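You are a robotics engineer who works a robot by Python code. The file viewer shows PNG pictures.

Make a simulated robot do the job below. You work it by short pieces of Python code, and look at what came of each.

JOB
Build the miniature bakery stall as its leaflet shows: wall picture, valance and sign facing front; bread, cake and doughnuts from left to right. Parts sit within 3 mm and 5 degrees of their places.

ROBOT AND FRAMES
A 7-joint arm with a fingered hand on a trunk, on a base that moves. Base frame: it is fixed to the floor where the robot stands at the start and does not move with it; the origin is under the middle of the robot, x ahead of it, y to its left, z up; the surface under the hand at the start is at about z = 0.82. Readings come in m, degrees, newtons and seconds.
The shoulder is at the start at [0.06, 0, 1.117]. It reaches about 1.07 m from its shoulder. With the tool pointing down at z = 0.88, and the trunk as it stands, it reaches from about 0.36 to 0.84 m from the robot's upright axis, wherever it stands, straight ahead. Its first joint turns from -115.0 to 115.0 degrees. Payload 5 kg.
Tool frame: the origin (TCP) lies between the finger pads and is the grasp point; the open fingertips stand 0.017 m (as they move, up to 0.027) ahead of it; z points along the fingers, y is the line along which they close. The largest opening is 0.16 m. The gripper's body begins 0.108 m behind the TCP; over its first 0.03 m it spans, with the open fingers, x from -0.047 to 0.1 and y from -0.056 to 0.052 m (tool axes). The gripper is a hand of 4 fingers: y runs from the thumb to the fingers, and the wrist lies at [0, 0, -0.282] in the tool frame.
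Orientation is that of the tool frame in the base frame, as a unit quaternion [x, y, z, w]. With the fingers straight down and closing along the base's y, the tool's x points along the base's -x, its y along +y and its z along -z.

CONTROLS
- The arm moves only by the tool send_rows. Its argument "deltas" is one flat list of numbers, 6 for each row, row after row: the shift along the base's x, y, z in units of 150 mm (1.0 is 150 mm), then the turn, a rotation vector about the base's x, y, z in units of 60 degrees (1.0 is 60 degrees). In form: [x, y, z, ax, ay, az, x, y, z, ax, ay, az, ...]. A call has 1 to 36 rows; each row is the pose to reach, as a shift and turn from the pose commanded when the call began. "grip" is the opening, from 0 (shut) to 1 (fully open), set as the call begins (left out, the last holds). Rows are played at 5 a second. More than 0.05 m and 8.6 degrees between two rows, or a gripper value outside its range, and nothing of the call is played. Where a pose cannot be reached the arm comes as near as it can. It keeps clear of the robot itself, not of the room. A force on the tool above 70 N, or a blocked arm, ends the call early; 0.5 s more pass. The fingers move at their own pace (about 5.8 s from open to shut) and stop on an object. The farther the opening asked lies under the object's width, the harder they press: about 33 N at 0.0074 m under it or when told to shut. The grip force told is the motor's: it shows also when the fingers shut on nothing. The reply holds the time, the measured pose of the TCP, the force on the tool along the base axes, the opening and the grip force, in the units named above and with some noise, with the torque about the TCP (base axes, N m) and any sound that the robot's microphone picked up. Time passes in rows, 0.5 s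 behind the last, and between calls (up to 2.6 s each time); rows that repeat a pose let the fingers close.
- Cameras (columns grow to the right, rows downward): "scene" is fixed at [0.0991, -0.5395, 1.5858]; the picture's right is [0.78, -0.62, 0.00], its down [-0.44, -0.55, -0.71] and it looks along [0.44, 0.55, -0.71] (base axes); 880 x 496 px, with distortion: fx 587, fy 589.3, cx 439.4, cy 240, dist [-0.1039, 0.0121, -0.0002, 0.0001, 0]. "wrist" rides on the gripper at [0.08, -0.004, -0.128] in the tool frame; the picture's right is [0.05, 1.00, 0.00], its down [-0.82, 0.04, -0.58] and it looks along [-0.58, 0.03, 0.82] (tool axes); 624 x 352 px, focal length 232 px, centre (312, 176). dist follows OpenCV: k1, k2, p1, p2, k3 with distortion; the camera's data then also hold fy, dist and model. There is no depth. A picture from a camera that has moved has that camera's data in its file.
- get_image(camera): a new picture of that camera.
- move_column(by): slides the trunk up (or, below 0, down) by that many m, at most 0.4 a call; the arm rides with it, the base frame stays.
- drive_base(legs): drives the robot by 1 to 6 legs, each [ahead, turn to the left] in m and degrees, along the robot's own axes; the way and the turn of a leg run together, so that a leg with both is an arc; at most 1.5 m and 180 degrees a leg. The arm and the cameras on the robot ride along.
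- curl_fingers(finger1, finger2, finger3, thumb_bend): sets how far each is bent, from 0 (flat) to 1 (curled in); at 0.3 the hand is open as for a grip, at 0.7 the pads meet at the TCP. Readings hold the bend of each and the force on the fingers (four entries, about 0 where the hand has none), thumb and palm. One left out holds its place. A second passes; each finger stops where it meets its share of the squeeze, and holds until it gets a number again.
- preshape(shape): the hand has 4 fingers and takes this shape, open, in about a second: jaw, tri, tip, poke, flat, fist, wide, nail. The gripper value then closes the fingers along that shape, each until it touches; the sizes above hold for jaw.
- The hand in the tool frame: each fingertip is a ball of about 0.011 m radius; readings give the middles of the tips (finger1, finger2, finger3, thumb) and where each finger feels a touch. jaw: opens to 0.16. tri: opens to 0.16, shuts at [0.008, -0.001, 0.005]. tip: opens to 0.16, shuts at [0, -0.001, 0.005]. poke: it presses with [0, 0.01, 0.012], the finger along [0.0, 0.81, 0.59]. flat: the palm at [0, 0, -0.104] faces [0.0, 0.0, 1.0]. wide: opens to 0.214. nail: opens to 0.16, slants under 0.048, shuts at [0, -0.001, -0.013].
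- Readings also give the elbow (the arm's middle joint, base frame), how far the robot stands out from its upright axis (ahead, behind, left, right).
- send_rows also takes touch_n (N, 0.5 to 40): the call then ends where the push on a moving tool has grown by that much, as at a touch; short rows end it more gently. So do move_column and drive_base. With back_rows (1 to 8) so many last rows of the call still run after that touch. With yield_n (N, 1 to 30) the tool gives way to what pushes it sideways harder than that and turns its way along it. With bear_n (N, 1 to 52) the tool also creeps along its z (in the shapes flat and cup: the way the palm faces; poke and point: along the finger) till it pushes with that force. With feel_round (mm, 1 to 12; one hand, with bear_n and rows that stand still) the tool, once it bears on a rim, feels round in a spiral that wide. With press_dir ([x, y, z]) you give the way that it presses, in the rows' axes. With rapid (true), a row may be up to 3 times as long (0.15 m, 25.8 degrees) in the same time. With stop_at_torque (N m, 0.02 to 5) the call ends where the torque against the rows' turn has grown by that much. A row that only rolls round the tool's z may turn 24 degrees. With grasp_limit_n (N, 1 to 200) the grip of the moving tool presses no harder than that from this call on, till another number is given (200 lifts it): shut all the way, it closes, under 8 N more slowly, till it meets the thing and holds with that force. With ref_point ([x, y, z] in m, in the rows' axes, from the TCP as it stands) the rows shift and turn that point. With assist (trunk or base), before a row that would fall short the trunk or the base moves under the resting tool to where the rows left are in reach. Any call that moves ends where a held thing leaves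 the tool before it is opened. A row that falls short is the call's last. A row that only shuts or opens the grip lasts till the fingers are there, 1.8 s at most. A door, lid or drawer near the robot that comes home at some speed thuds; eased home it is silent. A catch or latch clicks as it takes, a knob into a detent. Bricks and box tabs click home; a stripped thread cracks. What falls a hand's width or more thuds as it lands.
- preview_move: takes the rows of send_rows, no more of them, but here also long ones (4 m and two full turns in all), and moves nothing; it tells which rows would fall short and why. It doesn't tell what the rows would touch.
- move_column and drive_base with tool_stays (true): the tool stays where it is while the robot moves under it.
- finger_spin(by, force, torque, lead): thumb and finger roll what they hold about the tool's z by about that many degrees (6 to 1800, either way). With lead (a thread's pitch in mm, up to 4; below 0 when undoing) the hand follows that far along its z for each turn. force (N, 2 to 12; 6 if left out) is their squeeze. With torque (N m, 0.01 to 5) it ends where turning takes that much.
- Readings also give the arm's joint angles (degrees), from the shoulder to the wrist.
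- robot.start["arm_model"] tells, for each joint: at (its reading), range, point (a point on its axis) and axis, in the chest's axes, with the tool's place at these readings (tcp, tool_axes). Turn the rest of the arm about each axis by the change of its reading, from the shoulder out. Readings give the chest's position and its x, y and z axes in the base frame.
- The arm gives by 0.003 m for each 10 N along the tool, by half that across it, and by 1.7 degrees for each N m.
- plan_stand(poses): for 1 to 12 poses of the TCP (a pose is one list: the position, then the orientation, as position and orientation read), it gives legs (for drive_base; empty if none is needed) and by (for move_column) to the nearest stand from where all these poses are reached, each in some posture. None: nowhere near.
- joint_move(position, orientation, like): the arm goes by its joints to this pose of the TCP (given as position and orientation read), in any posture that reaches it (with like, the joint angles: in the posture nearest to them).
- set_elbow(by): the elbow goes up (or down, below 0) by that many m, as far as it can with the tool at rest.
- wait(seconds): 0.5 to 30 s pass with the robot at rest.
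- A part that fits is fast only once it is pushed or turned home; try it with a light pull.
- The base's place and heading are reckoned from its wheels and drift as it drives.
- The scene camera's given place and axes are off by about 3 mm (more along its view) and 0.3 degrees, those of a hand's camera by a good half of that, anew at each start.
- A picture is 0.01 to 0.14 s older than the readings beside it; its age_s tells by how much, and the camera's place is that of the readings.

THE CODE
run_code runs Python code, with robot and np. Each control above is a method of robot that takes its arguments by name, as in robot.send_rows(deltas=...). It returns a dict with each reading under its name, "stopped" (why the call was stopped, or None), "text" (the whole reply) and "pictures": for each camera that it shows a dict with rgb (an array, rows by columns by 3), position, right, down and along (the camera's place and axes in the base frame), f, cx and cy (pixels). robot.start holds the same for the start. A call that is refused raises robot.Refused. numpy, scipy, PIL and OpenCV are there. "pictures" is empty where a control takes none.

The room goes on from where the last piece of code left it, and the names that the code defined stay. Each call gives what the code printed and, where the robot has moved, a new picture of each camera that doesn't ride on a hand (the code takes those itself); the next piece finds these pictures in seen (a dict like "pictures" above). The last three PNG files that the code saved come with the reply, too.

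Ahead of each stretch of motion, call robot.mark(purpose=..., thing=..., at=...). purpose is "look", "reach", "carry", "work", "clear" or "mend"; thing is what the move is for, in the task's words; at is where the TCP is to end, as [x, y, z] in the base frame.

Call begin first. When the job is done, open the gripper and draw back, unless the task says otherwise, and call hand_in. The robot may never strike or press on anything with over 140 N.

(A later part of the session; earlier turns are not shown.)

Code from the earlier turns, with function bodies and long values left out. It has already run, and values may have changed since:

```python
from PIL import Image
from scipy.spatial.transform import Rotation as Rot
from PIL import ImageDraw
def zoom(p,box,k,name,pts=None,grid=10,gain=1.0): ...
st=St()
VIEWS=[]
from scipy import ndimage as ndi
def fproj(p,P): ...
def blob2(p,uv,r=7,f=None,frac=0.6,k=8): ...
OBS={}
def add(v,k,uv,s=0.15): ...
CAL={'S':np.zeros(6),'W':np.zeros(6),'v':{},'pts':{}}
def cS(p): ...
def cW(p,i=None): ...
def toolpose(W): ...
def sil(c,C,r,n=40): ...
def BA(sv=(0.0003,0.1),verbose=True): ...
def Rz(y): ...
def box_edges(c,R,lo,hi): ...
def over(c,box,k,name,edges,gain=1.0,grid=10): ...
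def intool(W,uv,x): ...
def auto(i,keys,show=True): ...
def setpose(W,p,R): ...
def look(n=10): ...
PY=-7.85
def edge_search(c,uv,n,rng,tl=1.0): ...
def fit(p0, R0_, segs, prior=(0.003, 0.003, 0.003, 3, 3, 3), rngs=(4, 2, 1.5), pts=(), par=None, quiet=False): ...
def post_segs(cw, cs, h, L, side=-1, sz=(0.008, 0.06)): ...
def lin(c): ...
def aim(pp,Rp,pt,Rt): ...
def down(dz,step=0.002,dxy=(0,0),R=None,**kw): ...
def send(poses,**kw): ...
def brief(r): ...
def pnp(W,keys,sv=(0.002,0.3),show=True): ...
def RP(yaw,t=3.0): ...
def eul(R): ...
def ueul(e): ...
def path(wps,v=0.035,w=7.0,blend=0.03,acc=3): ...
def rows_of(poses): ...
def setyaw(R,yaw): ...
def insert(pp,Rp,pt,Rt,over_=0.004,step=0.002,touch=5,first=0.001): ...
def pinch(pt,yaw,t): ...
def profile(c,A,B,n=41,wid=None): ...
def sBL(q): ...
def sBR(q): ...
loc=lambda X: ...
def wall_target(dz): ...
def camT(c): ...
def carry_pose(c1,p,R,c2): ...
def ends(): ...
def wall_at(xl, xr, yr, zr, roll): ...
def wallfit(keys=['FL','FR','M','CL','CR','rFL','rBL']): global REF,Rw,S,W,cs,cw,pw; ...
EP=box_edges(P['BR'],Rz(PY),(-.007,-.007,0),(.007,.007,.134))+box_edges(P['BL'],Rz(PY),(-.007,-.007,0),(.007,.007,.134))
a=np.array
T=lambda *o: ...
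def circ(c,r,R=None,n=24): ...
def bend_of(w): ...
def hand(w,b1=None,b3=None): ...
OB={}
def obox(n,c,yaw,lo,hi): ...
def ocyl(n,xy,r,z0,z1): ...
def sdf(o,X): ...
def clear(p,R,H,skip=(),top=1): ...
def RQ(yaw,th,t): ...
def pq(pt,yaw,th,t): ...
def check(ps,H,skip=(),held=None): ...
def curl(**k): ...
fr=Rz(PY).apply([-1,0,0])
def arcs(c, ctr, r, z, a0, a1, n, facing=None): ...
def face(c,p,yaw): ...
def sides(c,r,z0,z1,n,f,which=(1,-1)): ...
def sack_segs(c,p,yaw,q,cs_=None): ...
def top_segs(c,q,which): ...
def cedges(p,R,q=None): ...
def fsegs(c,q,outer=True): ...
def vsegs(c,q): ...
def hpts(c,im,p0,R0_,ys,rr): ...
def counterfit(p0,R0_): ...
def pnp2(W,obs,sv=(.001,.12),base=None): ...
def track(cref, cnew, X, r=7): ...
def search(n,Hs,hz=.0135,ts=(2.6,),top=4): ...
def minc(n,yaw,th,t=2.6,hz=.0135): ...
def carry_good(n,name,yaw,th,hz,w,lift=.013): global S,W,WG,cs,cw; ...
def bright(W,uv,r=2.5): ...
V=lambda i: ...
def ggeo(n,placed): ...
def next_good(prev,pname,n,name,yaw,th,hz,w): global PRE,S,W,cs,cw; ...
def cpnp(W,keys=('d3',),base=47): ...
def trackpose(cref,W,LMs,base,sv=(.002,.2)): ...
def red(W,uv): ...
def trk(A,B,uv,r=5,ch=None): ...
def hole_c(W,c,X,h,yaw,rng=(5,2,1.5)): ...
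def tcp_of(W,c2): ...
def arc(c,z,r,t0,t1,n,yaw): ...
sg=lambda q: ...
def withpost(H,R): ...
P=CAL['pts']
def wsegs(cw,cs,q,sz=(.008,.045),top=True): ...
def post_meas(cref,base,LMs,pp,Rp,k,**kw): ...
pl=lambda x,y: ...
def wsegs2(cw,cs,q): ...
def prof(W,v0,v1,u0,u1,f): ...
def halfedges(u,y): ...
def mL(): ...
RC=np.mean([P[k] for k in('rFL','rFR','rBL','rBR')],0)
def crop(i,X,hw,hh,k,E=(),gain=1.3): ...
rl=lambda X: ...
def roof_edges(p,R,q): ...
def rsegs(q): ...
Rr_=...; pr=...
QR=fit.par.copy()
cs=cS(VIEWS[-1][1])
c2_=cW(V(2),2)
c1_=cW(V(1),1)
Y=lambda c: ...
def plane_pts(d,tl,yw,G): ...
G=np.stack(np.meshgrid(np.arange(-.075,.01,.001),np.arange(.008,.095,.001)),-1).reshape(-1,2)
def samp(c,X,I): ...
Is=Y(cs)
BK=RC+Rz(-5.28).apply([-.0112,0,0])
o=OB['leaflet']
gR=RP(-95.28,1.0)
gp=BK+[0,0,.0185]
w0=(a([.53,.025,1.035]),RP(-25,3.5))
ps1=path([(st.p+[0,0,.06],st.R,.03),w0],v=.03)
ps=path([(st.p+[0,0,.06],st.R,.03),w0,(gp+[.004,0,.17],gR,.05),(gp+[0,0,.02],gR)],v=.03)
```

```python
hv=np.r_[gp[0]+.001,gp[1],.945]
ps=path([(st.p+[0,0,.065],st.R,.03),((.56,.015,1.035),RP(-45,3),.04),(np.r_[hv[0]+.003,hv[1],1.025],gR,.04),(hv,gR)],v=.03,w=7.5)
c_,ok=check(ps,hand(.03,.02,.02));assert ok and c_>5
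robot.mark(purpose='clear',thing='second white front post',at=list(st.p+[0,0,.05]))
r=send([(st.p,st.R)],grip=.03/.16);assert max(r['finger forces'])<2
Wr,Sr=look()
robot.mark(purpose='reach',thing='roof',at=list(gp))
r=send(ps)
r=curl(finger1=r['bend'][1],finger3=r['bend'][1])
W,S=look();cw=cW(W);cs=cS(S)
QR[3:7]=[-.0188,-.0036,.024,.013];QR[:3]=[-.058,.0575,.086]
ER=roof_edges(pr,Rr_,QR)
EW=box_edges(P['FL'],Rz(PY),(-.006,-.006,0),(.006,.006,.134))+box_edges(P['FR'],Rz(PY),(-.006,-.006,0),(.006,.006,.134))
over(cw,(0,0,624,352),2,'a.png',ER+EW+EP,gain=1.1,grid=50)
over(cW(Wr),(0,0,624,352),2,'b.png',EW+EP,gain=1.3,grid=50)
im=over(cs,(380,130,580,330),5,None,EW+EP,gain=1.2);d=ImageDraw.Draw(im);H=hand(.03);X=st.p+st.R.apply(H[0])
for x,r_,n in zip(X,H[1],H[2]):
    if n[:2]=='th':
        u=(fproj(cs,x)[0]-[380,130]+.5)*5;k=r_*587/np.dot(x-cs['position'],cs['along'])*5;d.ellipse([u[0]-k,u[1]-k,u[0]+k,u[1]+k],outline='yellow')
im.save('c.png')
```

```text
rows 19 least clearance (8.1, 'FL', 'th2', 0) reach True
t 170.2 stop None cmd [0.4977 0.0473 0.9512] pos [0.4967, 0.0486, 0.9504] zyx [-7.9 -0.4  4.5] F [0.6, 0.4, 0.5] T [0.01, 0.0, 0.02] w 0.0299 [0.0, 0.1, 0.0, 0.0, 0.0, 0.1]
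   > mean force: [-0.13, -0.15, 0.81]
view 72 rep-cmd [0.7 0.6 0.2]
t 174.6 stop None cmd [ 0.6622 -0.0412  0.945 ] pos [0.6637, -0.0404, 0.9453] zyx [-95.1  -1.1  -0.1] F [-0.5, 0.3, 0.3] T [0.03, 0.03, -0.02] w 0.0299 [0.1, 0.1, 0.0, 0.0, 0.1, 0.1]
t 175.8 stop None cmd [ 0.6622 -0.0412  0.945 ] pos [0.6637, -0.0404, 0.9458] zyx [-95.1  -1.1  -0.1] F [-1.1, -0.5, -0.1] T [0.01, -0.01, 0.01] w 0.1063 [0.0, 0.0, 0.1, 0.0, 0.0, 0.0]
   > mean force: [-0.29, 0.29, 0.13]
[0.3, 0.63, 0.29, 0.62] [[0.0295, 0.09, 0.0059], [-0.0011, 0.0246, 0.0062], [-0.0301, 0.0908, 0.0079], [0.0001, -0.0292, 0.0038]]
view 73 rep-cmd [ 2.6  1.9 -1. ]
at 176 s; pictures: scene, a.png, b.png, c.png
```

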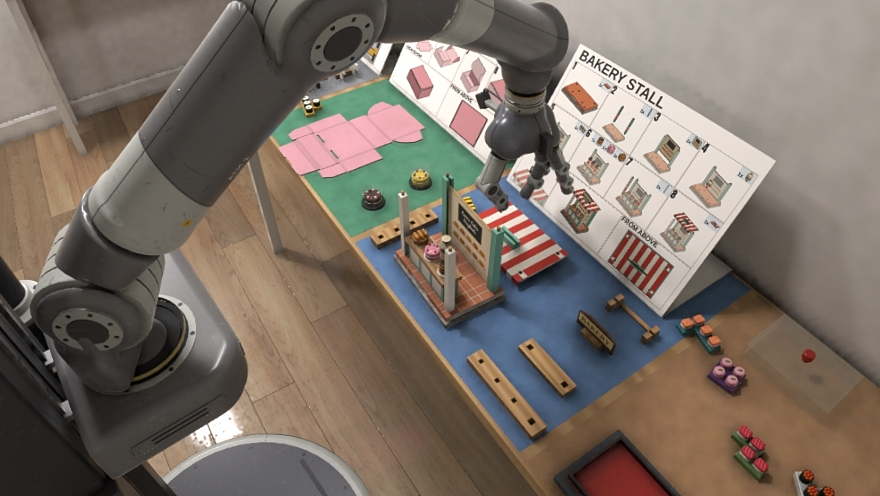

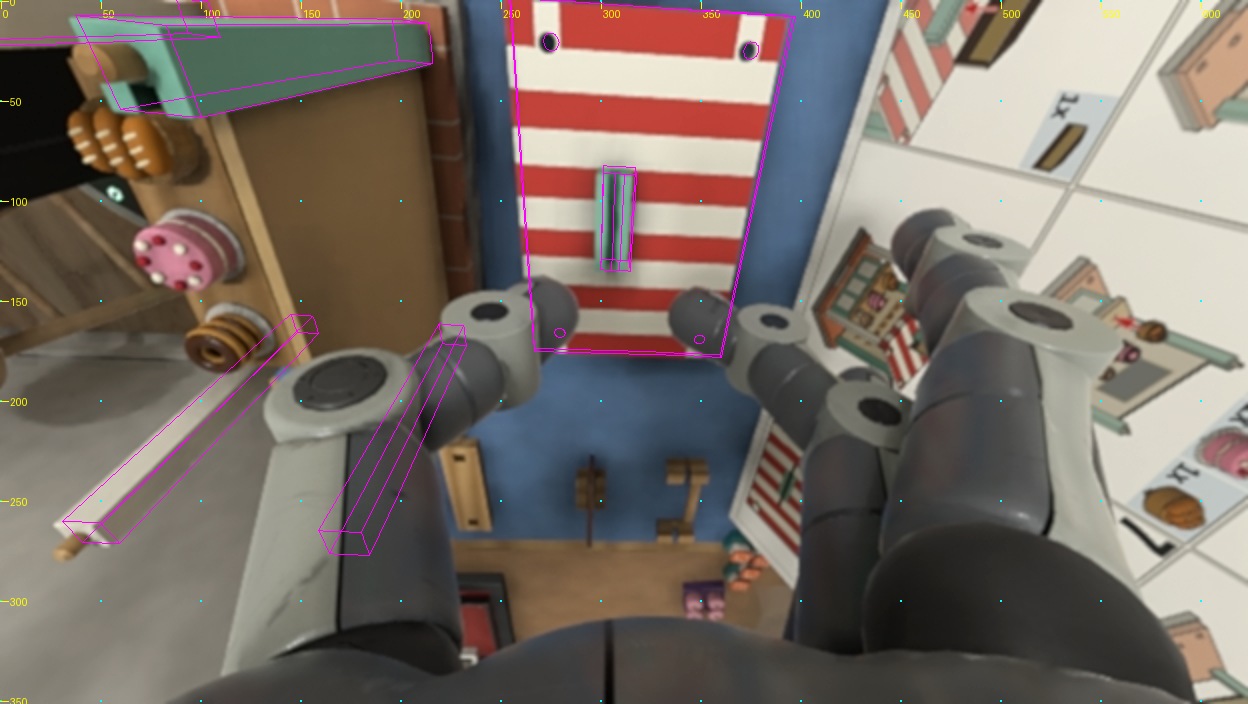

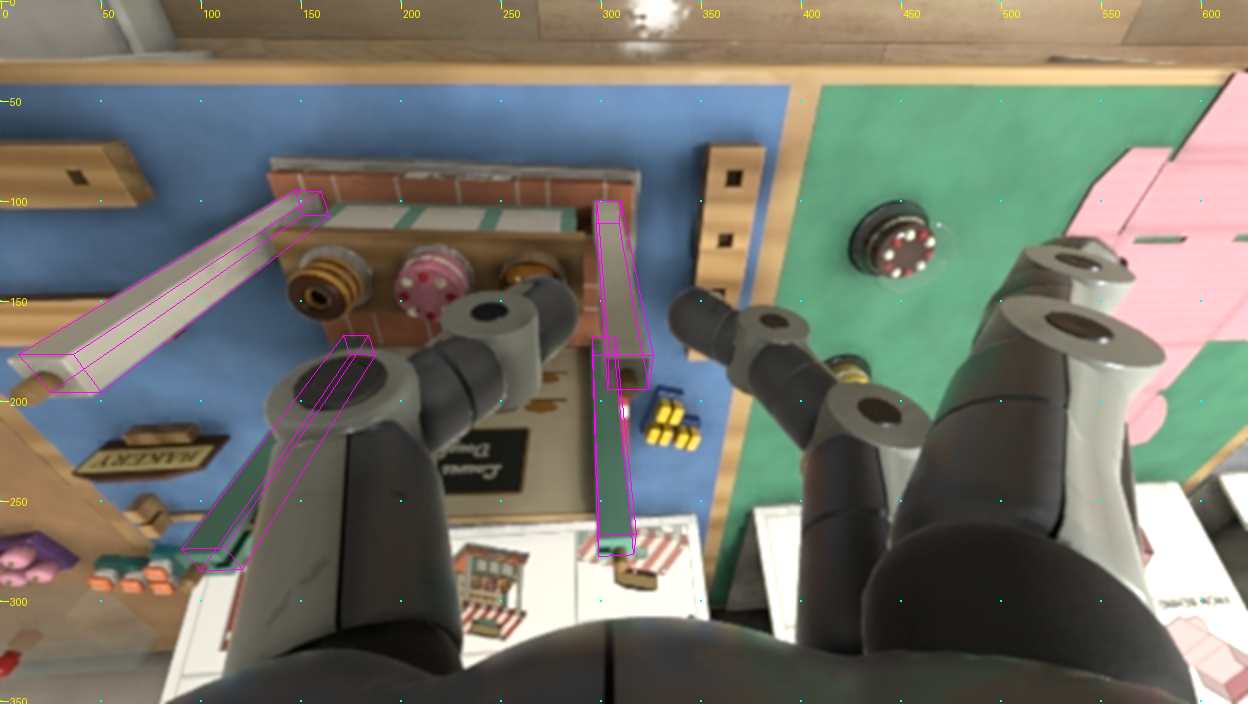

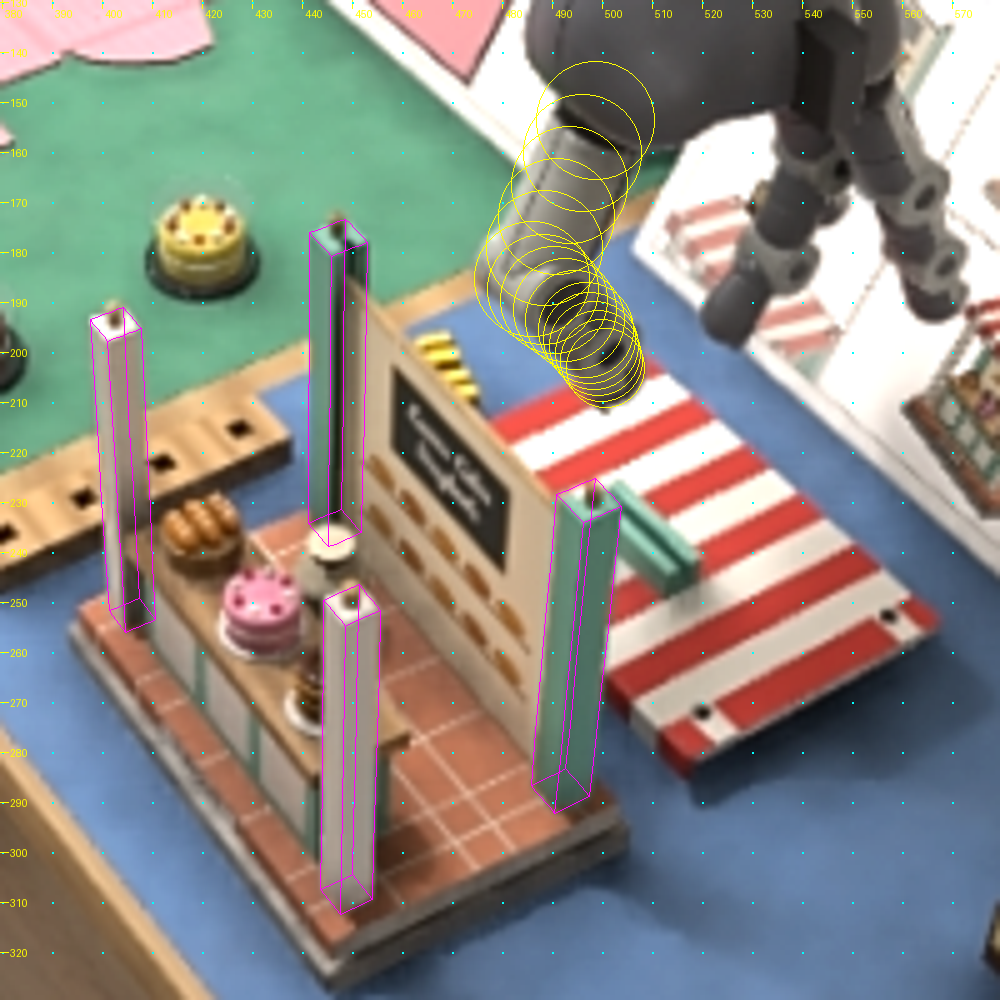

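```python
W=V(73);auto(73,('rFL','rBL'));u=blob2(W,(229,228.2),5);print(u,fproj(cW(W),P['hL']));add(73,'hL',u,.3)
c73=pnp2(W,[(P[k],*OBS[(73,k)]) for k in('rFL','rBL','hL')],sv=(.002,.2));e=tcp_of(W,c73)[0]-st.p;print(e*1e3)
g2=gp-np.r_[e[:2],0]
ps=path([(np.r_[g2[:2],.868],gR)],v=.016);c_,ok=check(ps,hand(.03,.3,.3),skip=('roof',));assert ok and c_>4
r=send(ps);print(r['bend'],r['fingertips'])
W,S=look();cw=cW(W);cs=cS(S)
over(cw,(0,0,624,352),2,'a.png',ER,gain=1.1,grid=50);over(cs,(440,160,590,300),7,'c.png',[],gain=1.2)
```

```text
73 rFL [273.2  21. ] [-2.1   0.43]
73 rBL [373.   25.3] [-2.09  0.35]
[228.8219 228.5945] [[230.0324 228.6738]]
pnp [ 1.64 -0.33 -0.29] [ 0.04 -0.03  0.01] res [0.09 0.06 0.09]
[1.7347 0.2744 0.1305]
rows 8 least clearance (7.0, 'wall', 'th0', 7) reach True
t 177.9 stop None cmd [ 0.6594 -0.0415  0.868 ] pos [0.6605, -0.0406, 0.8675] zyx [-95.1  -1.1  -0.1] F [-0.1, -0.4, 1.1] T [0.02, 0.0, 0.01] w 0.0541 [0.1, 0.1, 0.0, 0.0, 0.1, 0.0]
[0.57, 0.63, 0.5, 0.62] [[0.0302, 0.0343, 0.0122], [-0.0011, 0.0246, 0.0062], [-0.0306, 0.0485, 0.015], [0.0001, -0.0292, 0.0038]]
view 74 rep-cmd [1.4 0.3 0.2]
at 178 s; pictures: scene, a.png, c.png
```

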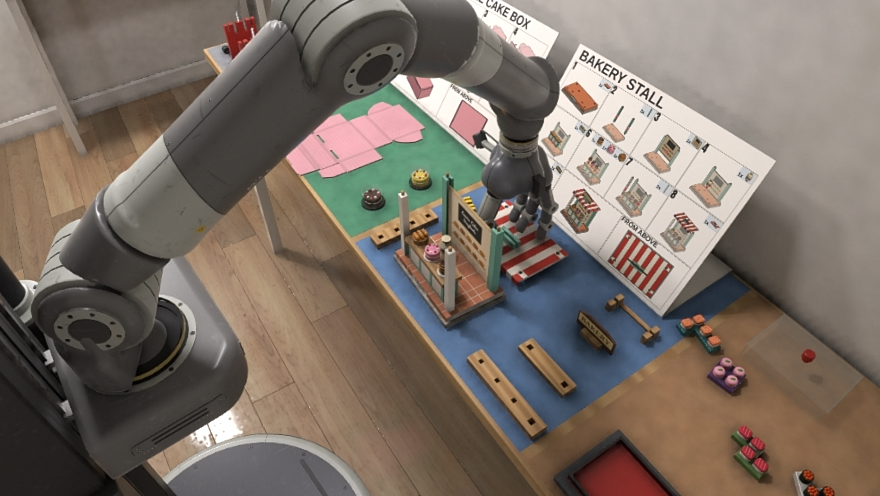

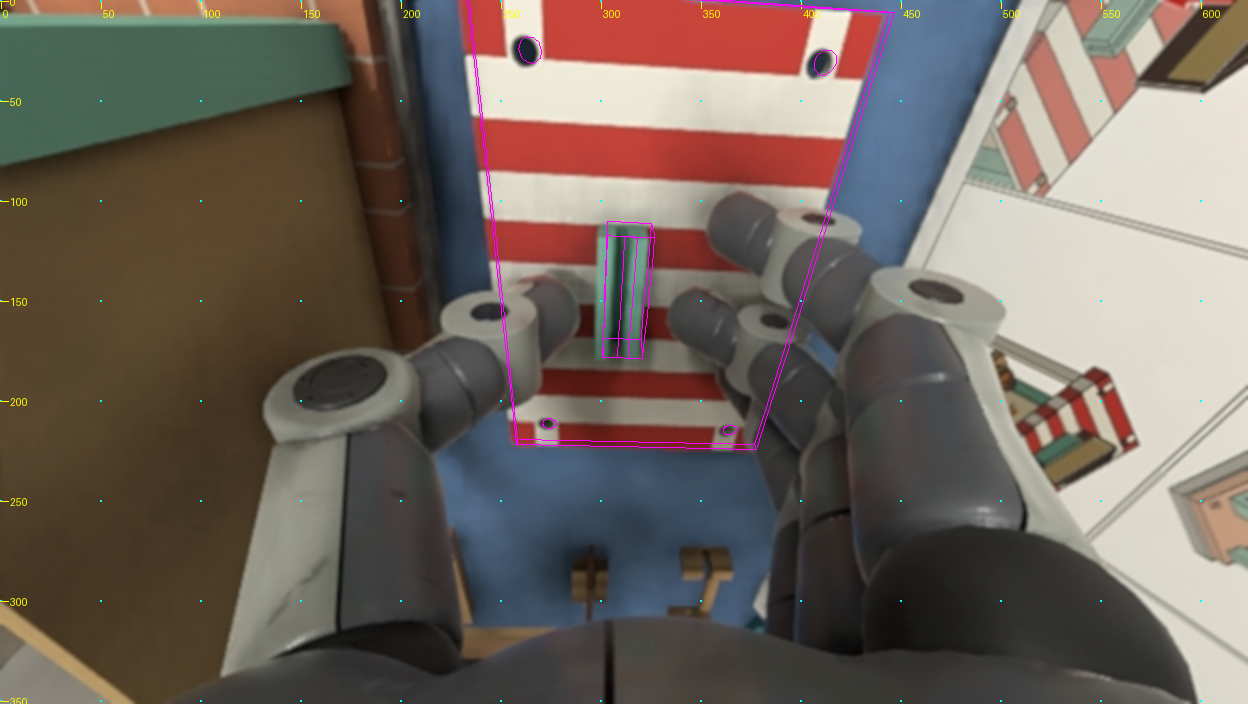

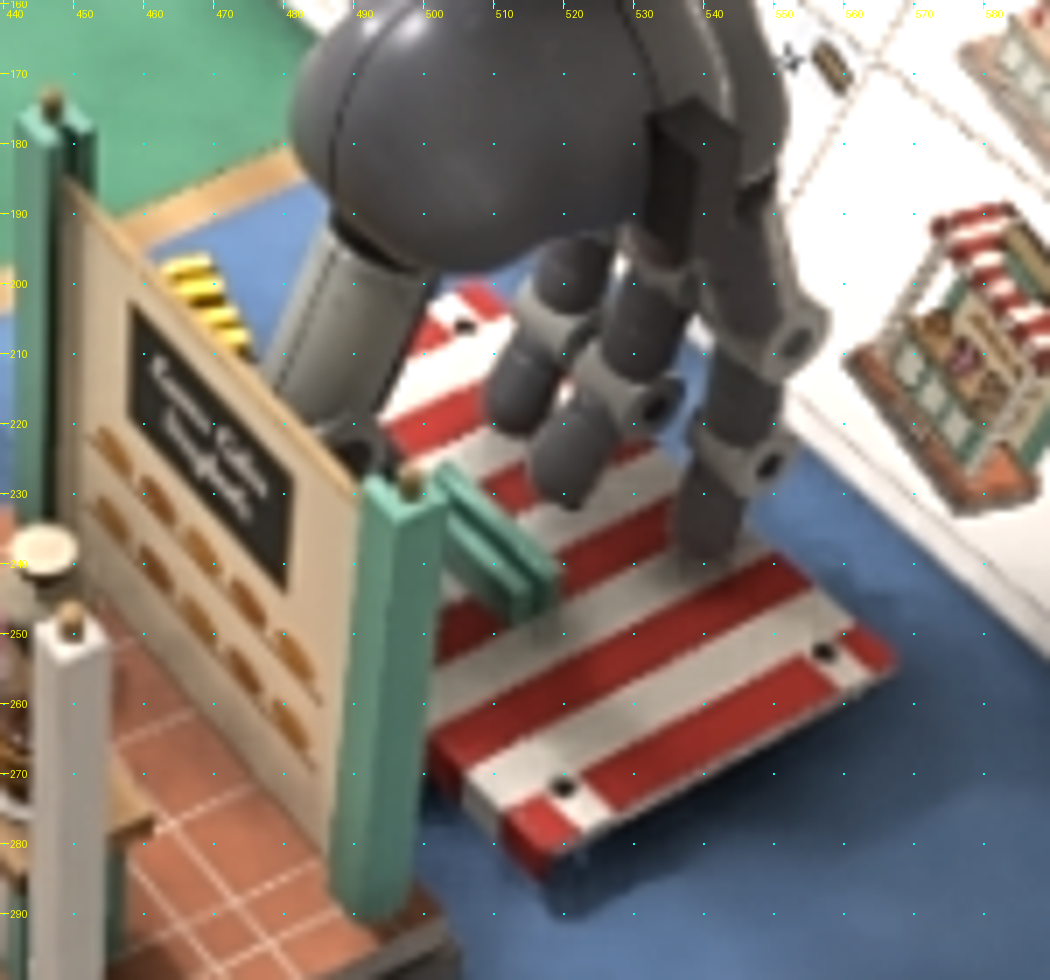

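```python
W=V(74);RK=('rFL','rFR','rBL','rBR');auto(74,RK)
BA(sv=(.0008,.1),verbose=False);P=CAL['pts'];RC=np.mean([P[k] for k in RK],0);print(RC,[rl(P[k]) for k in RK])
c74=cW(W,74);tp,tR=tcp_of(W,c74);print((tp-st.p)*1e3,eul(tR))
c73=cW(V(73),73);cs=cS(VIEWS[73][1]);c16=cW(V(16),16);c3=cW(V(3),3)
def bsegs(q):
    hx0,hx1,hl,hh,yo=q;o=[]
    for c in(c73,c74):o+=[(c,(hx1,-hl*.9,hh),(hx1,hl*.9,hh),12),(c,(hx0,-hl*.9,hh),(hx0,hl*.9,hh),12),(c,(hx0+.001,yo-hl,hh),(hx0+.005,yo-hl,hh),2),(c,(hx1-.001,yo-hl,hh),(hx1-.005,yo-hl,hh),2),(c,(hx0+.001,yo+hl,0),(hx1-.001,yo+hl,0),4)]
    o+=[(c74,(hx0+.001,yo+hl,hh),(hx0+.005,yo+hl,hh),2),(c74,(hx1-.001,yo+hl,hh),(hx1-.005,yo+hl,hh),2)]
    o+=[(cs,(hx1,-hl*.9,hh),(hx1,hl*.9,hh),10),(cs,(hx0,-hl*.9,hh),(hx0,0,hh),6),(cs,(hx0,-hl*.9,0),(hx0,0,0),6),(c3,(hx1,-hl*.9,hh),(hx1,hl*.4,hh),8)]
    return o
pr,Rr_=fit(RC,Rz(-5.28)*Rot.from_euler('y',-.3,degrees=True),bsegs,prior=(1e-5,1e-5,1e-5,.01,.01,.1),par=[(-.0195,.002),(-.004,.002),(.024,.002),(.013,.002),(0,.001)],rngs=(2,1.2,1.2));QR[3:7]=fit.par[:4]
ER=roof_edges(pr,Rr_,QR);BK=pr+Rr_.apply([QR[3:5].mean(),0,0])
ft=a(st.last['fingertips']);mid=(ft[1]+ft[3])/2+[0,.001,0];print(mid)
o=BK-(tp+tR.apply(mid));print('block - pinch',o*1e3)
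r=send([(st.p+np.r_[o[:2],0]*f,st.R) for f in(.25,.5,.75,1)]);print(r['bend'],r['fingertips'])
over(c74,(250,90,380,230),7,'a.png',ER,gain=1.2)
```

```text
74 rFL [262.   25.2] [-3.04  0.65]
74 rFR [272.7 211.4] [-2.09  0.39]
74 rBL [409.1  31.5] [-3.15  0.46]
74 rBR [362.6 214.9] [-1.5  -0.17]
cost 95.49799602419496 n 318
S [ 2.02  0.88 -4.89] [ 0.02 -0.14 -0.06] +- [1.32 1.23 0.9 ] [0.07 0.08 0.07]
W [-0.13 -0.52 -0.35] [ 0.04 -0.16  0.13] +- [0.28 0.31 0.4 ] [0.06 0.06 0.06]
[ 0.6712 -0.0421  0.8403] [array([-41.9569,  71.9305,  -0.1522]), array([-41.7706, -72.0016,  -0.132 ]), array([41.8705, 73.4126,  0.2613]), array([ 41.857 , -73.3415,   0.0229])]
[ 1.3374  0.0655 -0.0808] [-95.2578   0.0172   1.0502]
fit p [ 0.6712 -0.0421  0.8403] +- [0.01 0.01 0.01] rot xyz [-0.03 -0.3  -5.21] +- [0.01 0.01 0.11] par [-0.02   -0.0038  0.0239  0.014  -0.0003]
 res [(11, -0.01, 0.24), (8, 0.1, 0.11), 0, 0, (4, -0.23, 0.12), (12, 0.11, 0.25), (12, 0.0, 0.13), (2, -0.01, 0.07), 0, (4, -0.19, 0.14), (2, 0.56, 0.04), (2, -0.38, 0.02), (8, -0.03, 0.11), (6, -0.09, 0.03), (6, -0.31, 0.17), (8, -0.35, 0.39)]
[-0.0005 -0.0013  0.005 ]
block - pinch [ -0.1833   0.7627 -22.6818]
t 179.2 stop None cmd [ 0.6592 -0.0407  0.868 ] pos [0.6589, -0.0393, 0.8678] zyx [-95.1  -1.1  -0.1] F [-0.3, -0.5, 0.0] T [0.0, 0.03, 0.0] w 0.0458 [0.0, 0.0, 0.0, 0.1, 0.0, 0.0]
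[0.63, 0.63, 0.58, 0.62] [[0.03, 0.0249, 0.0077], [-0.0011, 0.0246, 0.0062], [-0.0299, 0.0317, 0.0103], [0.0001, -0.0292, 0.0038]]
at 179 s; pictures: scene, a.png
```

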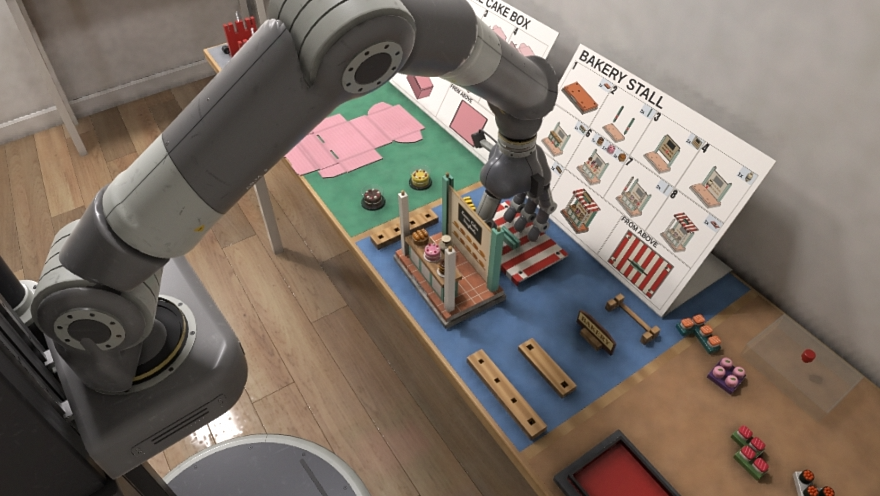

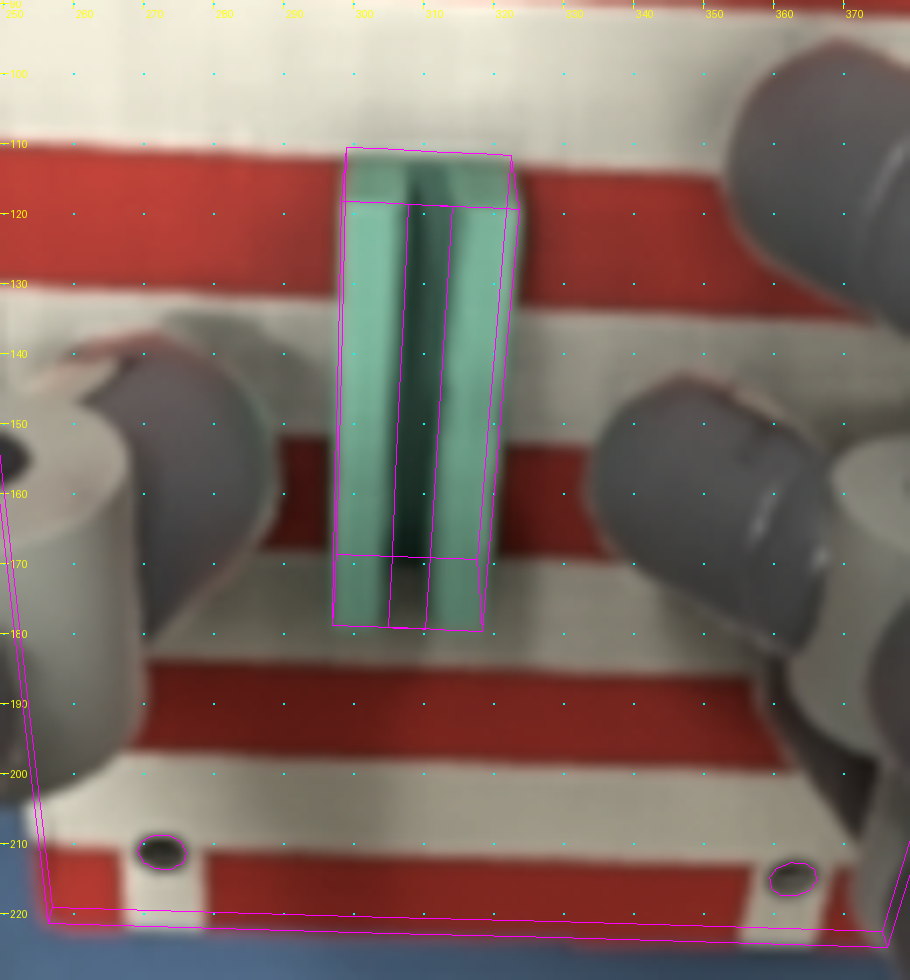

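```python
p=st.p.copy()
r=send([(np.r_[p[:2],z],st.R) for z in np.linspace(.867,.8555,11)],touch_n=1.5,grasp_limit_n=10);print(r['bend'],r['fingertips'])
W,S=look();c=pnp(W,RK);tp,tR=tcp_of(W,c);ft=a(r['fingertips'])
print([np.round(Rr_.inv().apply(tp+tR.apply(f)-BK)*1e3,1) for f in ft])
over(c,(230,80,400,235),6,'a.png',ER,gain=1.2)
```

```text
t 181.5 stop stopped in row 9: the force on the tool changed by as much as was aske cmd [ 0.6592 -0.0407  0.8598] pos [0.6598, -0.04, 0.8594] zyx [-95.1  -1.1  -0.1] F [0.5, 0.2, 2.0] T [0.01, 0.01, 0.0] w 0.0457 [0.0, 0.0, 0.1, 0.1, 0.7, 0.1]
   > touch: [-, -, -, [-0.0012, -0.0307, 0.0183]]
[0.63, 0.63, 0.63, 0.62] [[0.03, 0.0249, 0.0077], [-0.0011, 0.0246, 0.0062], [-0.03, 0.0253, 0.0068], [0.0001, -0.0292, 0.0038]]
view 75 rep-cmd [0.2 1.9 0.3]
pnp tcp [ 0.6591 -0.0403  0.8603] vs cmd [-0.18  0.39  0.55] [-0.03 -0.2  -0.01] res [0.02 0.23 0.07 3.93]
[array([24.8, 30.6, 12.8]), array([24.5, -0.5, 14.3]), array([ 25.1, -29.4,  13.7]), array([-29.4,   0.8,  15.9])]
at 181 s; pictures: scene, a.png
```

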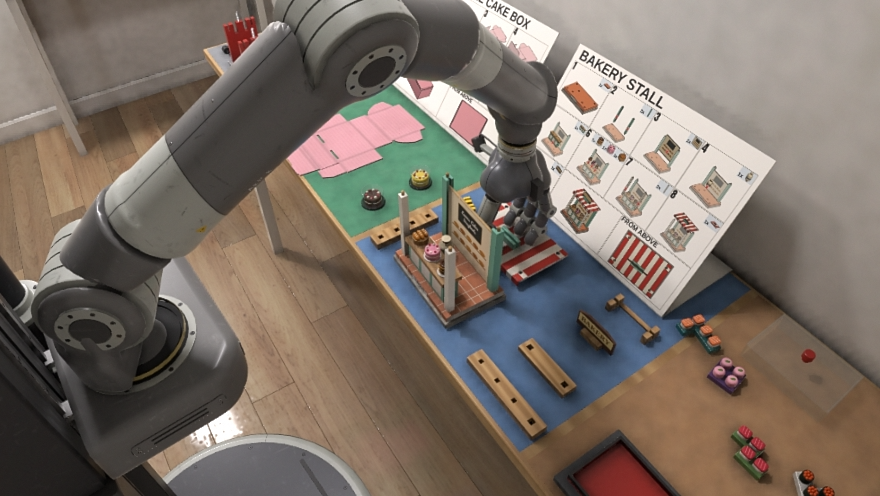

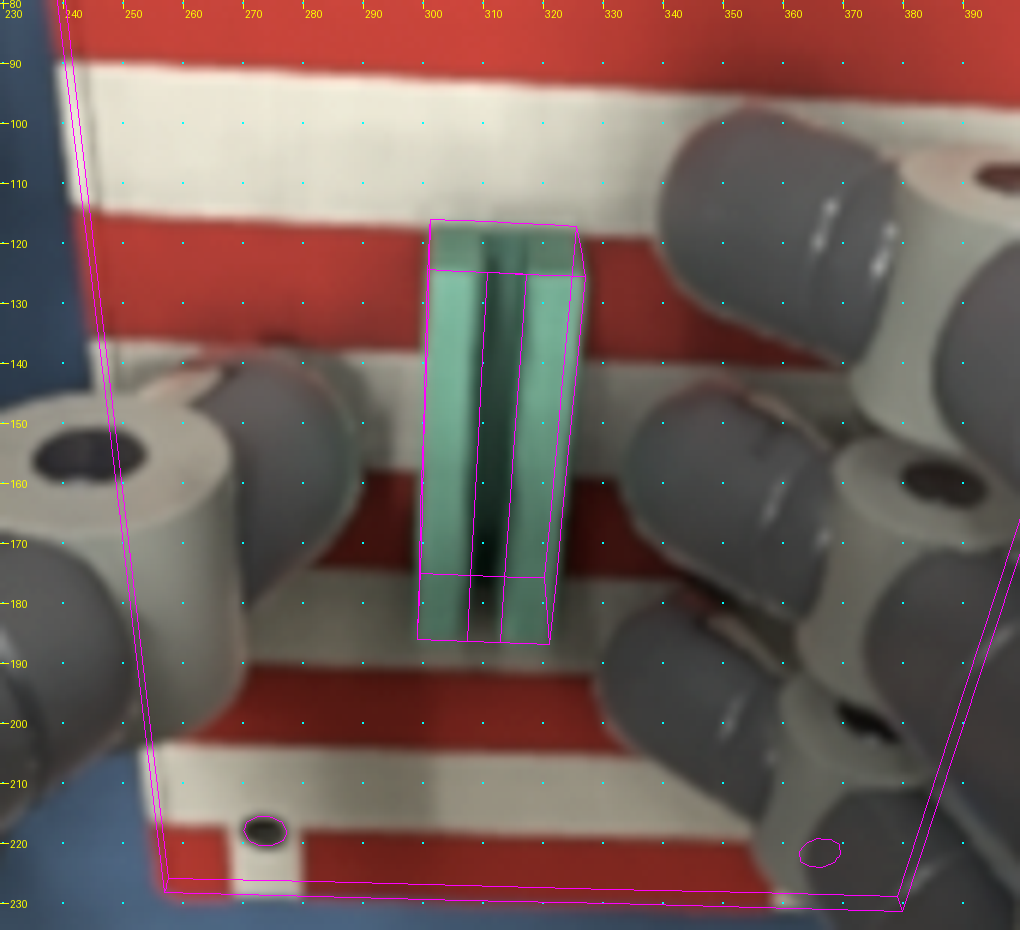

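```python
r=curl(finger1=.685,finger2=.7,finger3=.685,thumb_bend=.7)
W,S=look();c=pnp(W,RK[:3]);tp,tR=tcp_of(W,c);ft=a(r['fingertips'])
print([np.round(Rr_.inv().apply(tp+tR.apply(f)-BK)*1e3,1) for f in ft])
over(c,(230,80,400,235),6,'a.png',ER,gain=1.2)
```

```text
t 182.7 stop None cmd [ 0.6592 -0.0407  0.8598] pos [0.66, -0.0399, 0.862] zyx [-95.1  -1.1  -0.1] F [0.9, -0.4, 3.5] T [0.01, 0.08, 0.05] w 0.0355 [0.1, 1.7, 0.7, 0.1, 2.8, 0.0]
   > mean force: [-0.25, -0.18, 2.94]
   > touch: [-, [0.0, 0.0083, 0.0086], [-0.0249, 0.0065, 0.0073], [-0.0001, -0.0293, 0.0195]]
[0.68, 0.67, 0.68, 0.65] [[0.0302, 0.0152, 0.0059], [-0.0002, 0.016, 0.0084], [-0.0306, 0.0155, 0.0066], [-0.0005, -0.0248, 0.0045]]
view 76 rep-cmd [0.9 0.1 1.5]
pnp tcp [ 0.6596 -0.0402  0.8614] vs cmd [0.34 0.47 1.63] [-0.26  0.17  0.29] res [0.06 0.07 0.04]
[array([15.4, 31. , 15.3]), array([16.4,  0.6, 13. ]), array([ 16. , -29.8,  14.9]), array([-24.5,   0.2,  16.5])]
at 183 s; pictures: scene, a.png
```

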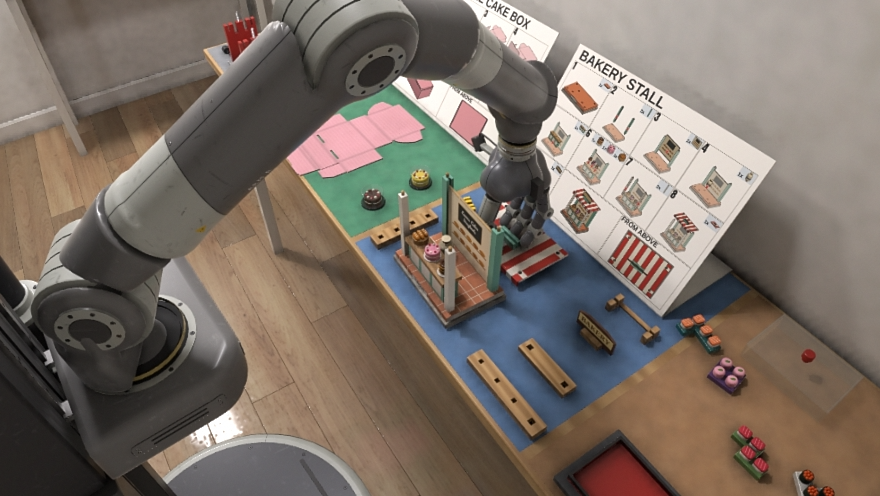

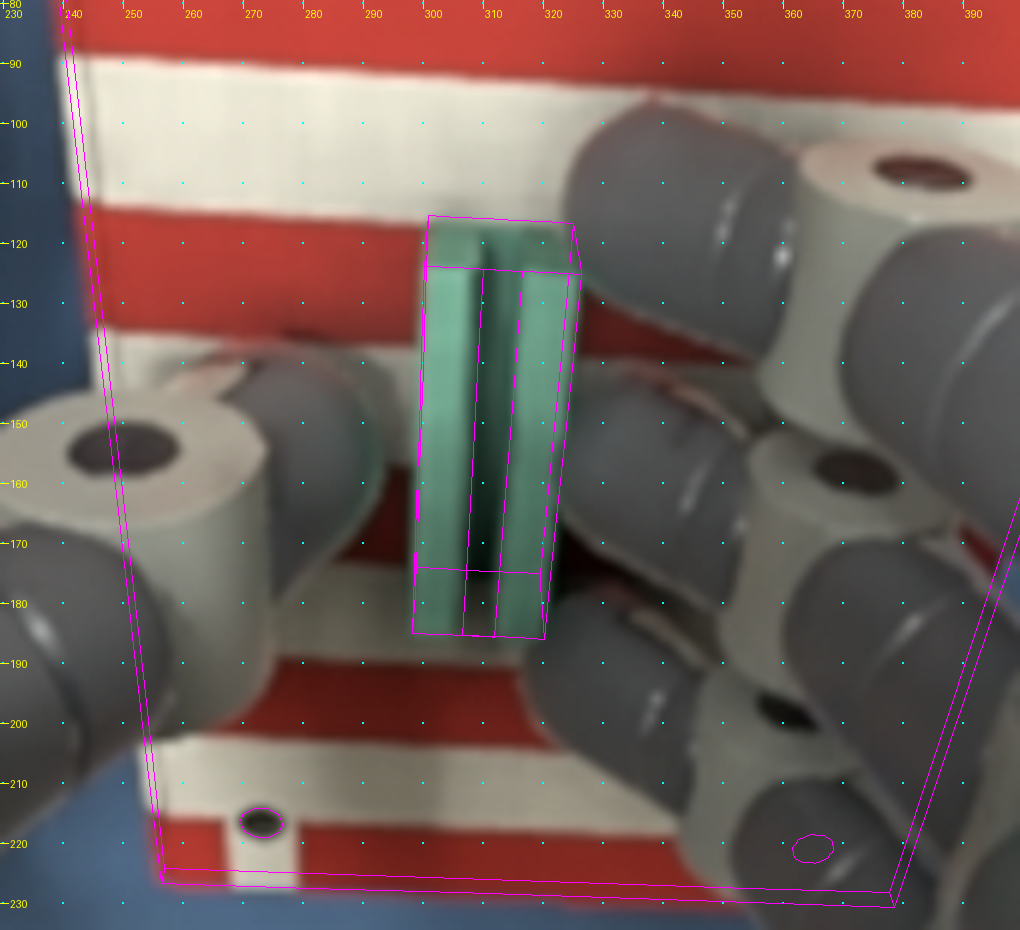

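```python
r=send([(st.p+[0,0,.0005],st.R)]*3);print(r['bend'],r['fingertips'])
W,S=look();c=pnp(W,RK[:3]);tp,tR=tcp_of(W,c);ft=a(r['fingertips'])
print([np.round(Rr_.inv().apply(tp+tR.apply(f)-BK)*1e3,1) for f in ft])
over(c,(230,80,400,235),6,'a.png',ER,gain=1.2)
```

```text
t 183.4 stop None cmd [ 0.6592 -0.0407  0.8603] pos [0.6598, -0.04, 0.8619] zyx [-95.1  -1.1  -0.1] F [0.6, 0.4, 4.1] T [0.0, 0.08, 0.04] w 0.0349 [0.1, 1.3, 0.5, 0.1, 3.0, 0.0]
   > mean force: [0.82, -0.25, 3.05]
   > touch: [-, [-0.0003, 0.0068, 0.0101], [-0.0249, 0.0067, 0.0059], [-0.0001, -0.0279, 0.0203]]
[0.68, 0.67, 0.68, 0.65] [[0.0302, 0.0152, 0.0059], [0.0004, 0.0152, 0.0085], [-0.0306, 0.0136, 0.0063], [-0.0005, -0.0248, 0.0045]]
view 77 rep-cmd [ 0.8 -0.   1. ]
pnp tcp [ 0.661  -0.0405  0.8614] vs cmd [1.79 0.23 1.1 ] [-0.14  0.32  0.84] res [0.01 0.04 0.02]
[array([16.6, 31.1, 15.3]), array([17. ,  1.3, 12.8]), array([ 15.8, -29.7,  15. ]), array([-23. ,  -0.1,  16.5])]
at 183 s; pictures: scene, a.png
```

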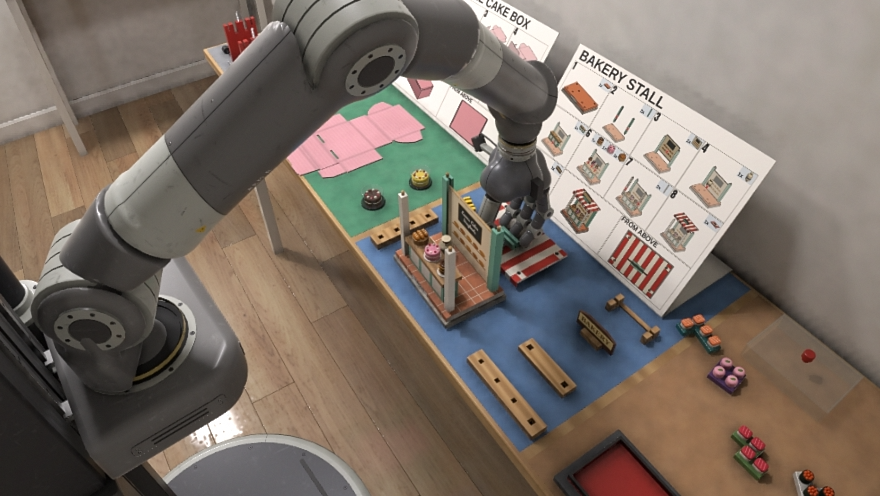

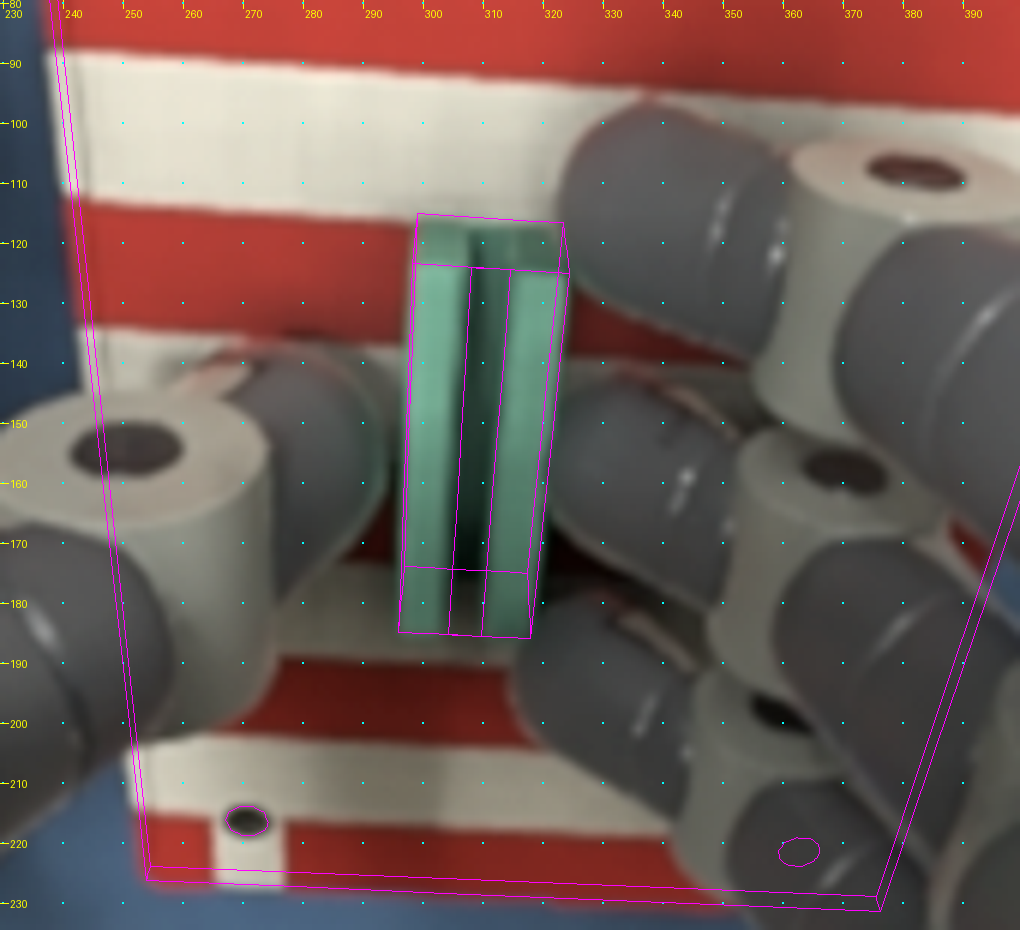

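```python
r=curl(finger2=.72,thumb_bend=.72)
W,S=look();c=pnp(W,RK[:3],sv=(.003,1));tp,tR=tcp_of(W,c);ft=a(r['fingertips'])
print([np.round(Rr_.inv().apply(tp+tR.apply(f)-BK)*1e3,1) for f in ft])
over(c,(230,80,400,235),6,'a.png',ER,gain=1.2)
```

```text
t 184.3 stop None cmd [ 0.6592 -0.0407  0.8603] pos [0.6584, -0.0395, 0.8612] zyx [-95.3  -1.   -0. ] F [-0.1, 0.7, 2.1] T [0.03, 0.09, -0.01] w 0.0319 [0.0, 3.5, 0.1, 0.0, 6.8, 0.0]
   > mean force: [0.19, -0.34, 2.7]
   > touch: [-, [0.0003, 0.0052, 0.0072], -, [0.0001, -0.018, 0.0132]]
[0.68, 0.68, 0.68, 0.67] [[0.0302, 0.0152, 0.0059], [0.0006, 0.0153, 0.0071], [-0.0301, 0.0149, 0.0071], [0.0002, -0.0212, 0.0051]]
view 78 rep-cmd [0.4 0.1 0.6]
pnp tcp [ 0.661  -0.0404  0.861 ] vs cmd [1.8  0.32 0.7 ] [-0.33  0.1   0.78] res [0.04 0.05 0.03]
[array([16.6, 31.1, 14.9]), array([17.1,  1.5, 13.8]), array([ 17.1, -29.2,  14. ]), array([-19.4,   0.7,  15.4])]
at 184 s; pictures: scene, a.png
```

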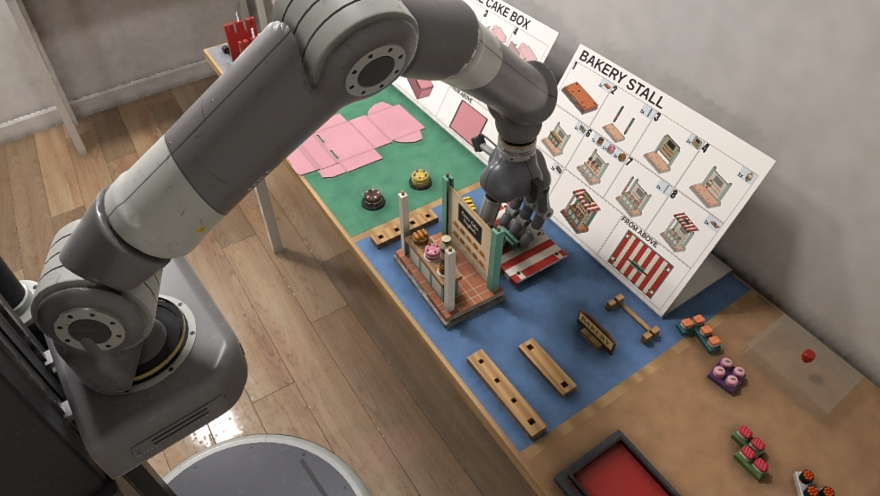

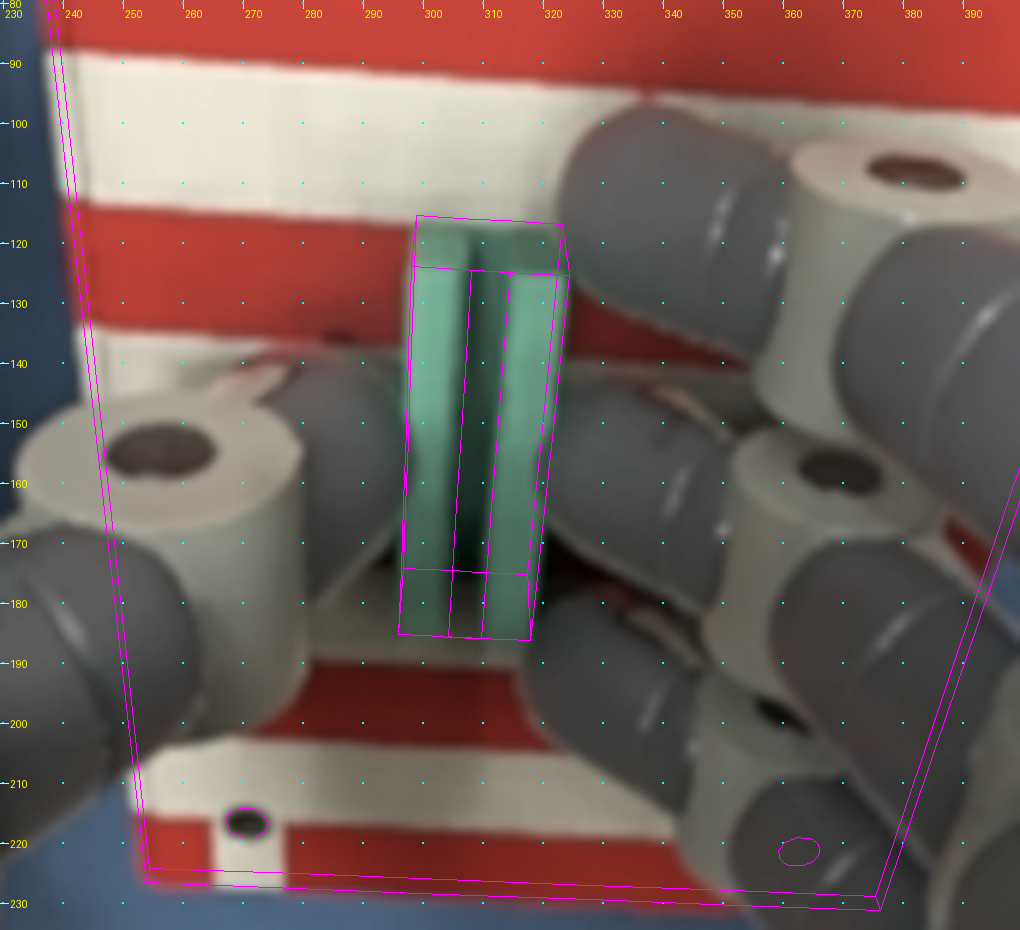

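```python
r=curl(finger1=.712,finger3=.712)
W,S=look();c=pnp(W,RK[:3],sv=(.003,1));tp,tR=tcp_of(W,c);ft=a(r['fingertips'])
print([np.round(Rr_.inv().apply(tp+tR.apply(f)-BK)*1e3,1) for f in ft])
over(c,(230,80,400,235),6,'a.png',ER,gain=1.2)
```

```text
t 185.2 stop None cmd [ 0.6592 -0.0407  0.8603] pos [0.6596, -0.0407, 0.8607] zyx [-95.3  -1.1  -0.2] F [0.5, 0.1, 3.0] T [0.02, 0.08, 0.03] w 0.0285 [3.1, 2.6, 3.1, 0.1, 9.1, 0.0]
   > mean force: [0.85, -0.07, 2.69]
   > touch: [[0.0228, 0.0051, 0.0047], [0.0, 0.0065, 0.0091], [-0.0245, 0.0035, 0.0054], [0.0001, -0.0167, 0.0097]]
[0.71, 0.69, 0.7, 0.66] [[0.0303, 0.0097, 0.0054], [0.0002, 0.0129, 0.0063], [-0.0293, 0.0113, 0.0048], [0.0002, -0.022, 0.0051]]
view 79 rep-cmd [ 0.8 -0.   0.8]
pnp tcp [ 0.6621 -0.0402  0.8604] vs cmd [2.83 0.5  0.14] [-0.8   0.32  1.2 ] res [0.06 0.07 0.05]
[array([11.9, 31.5, 14.4]), array([15.7,  1.4, 14. ]), array([ 14.7, -28.1,  15.9]), array([-19.2,   0.8,  14.9])]
at 185 s; pictures: scene, a.png
```

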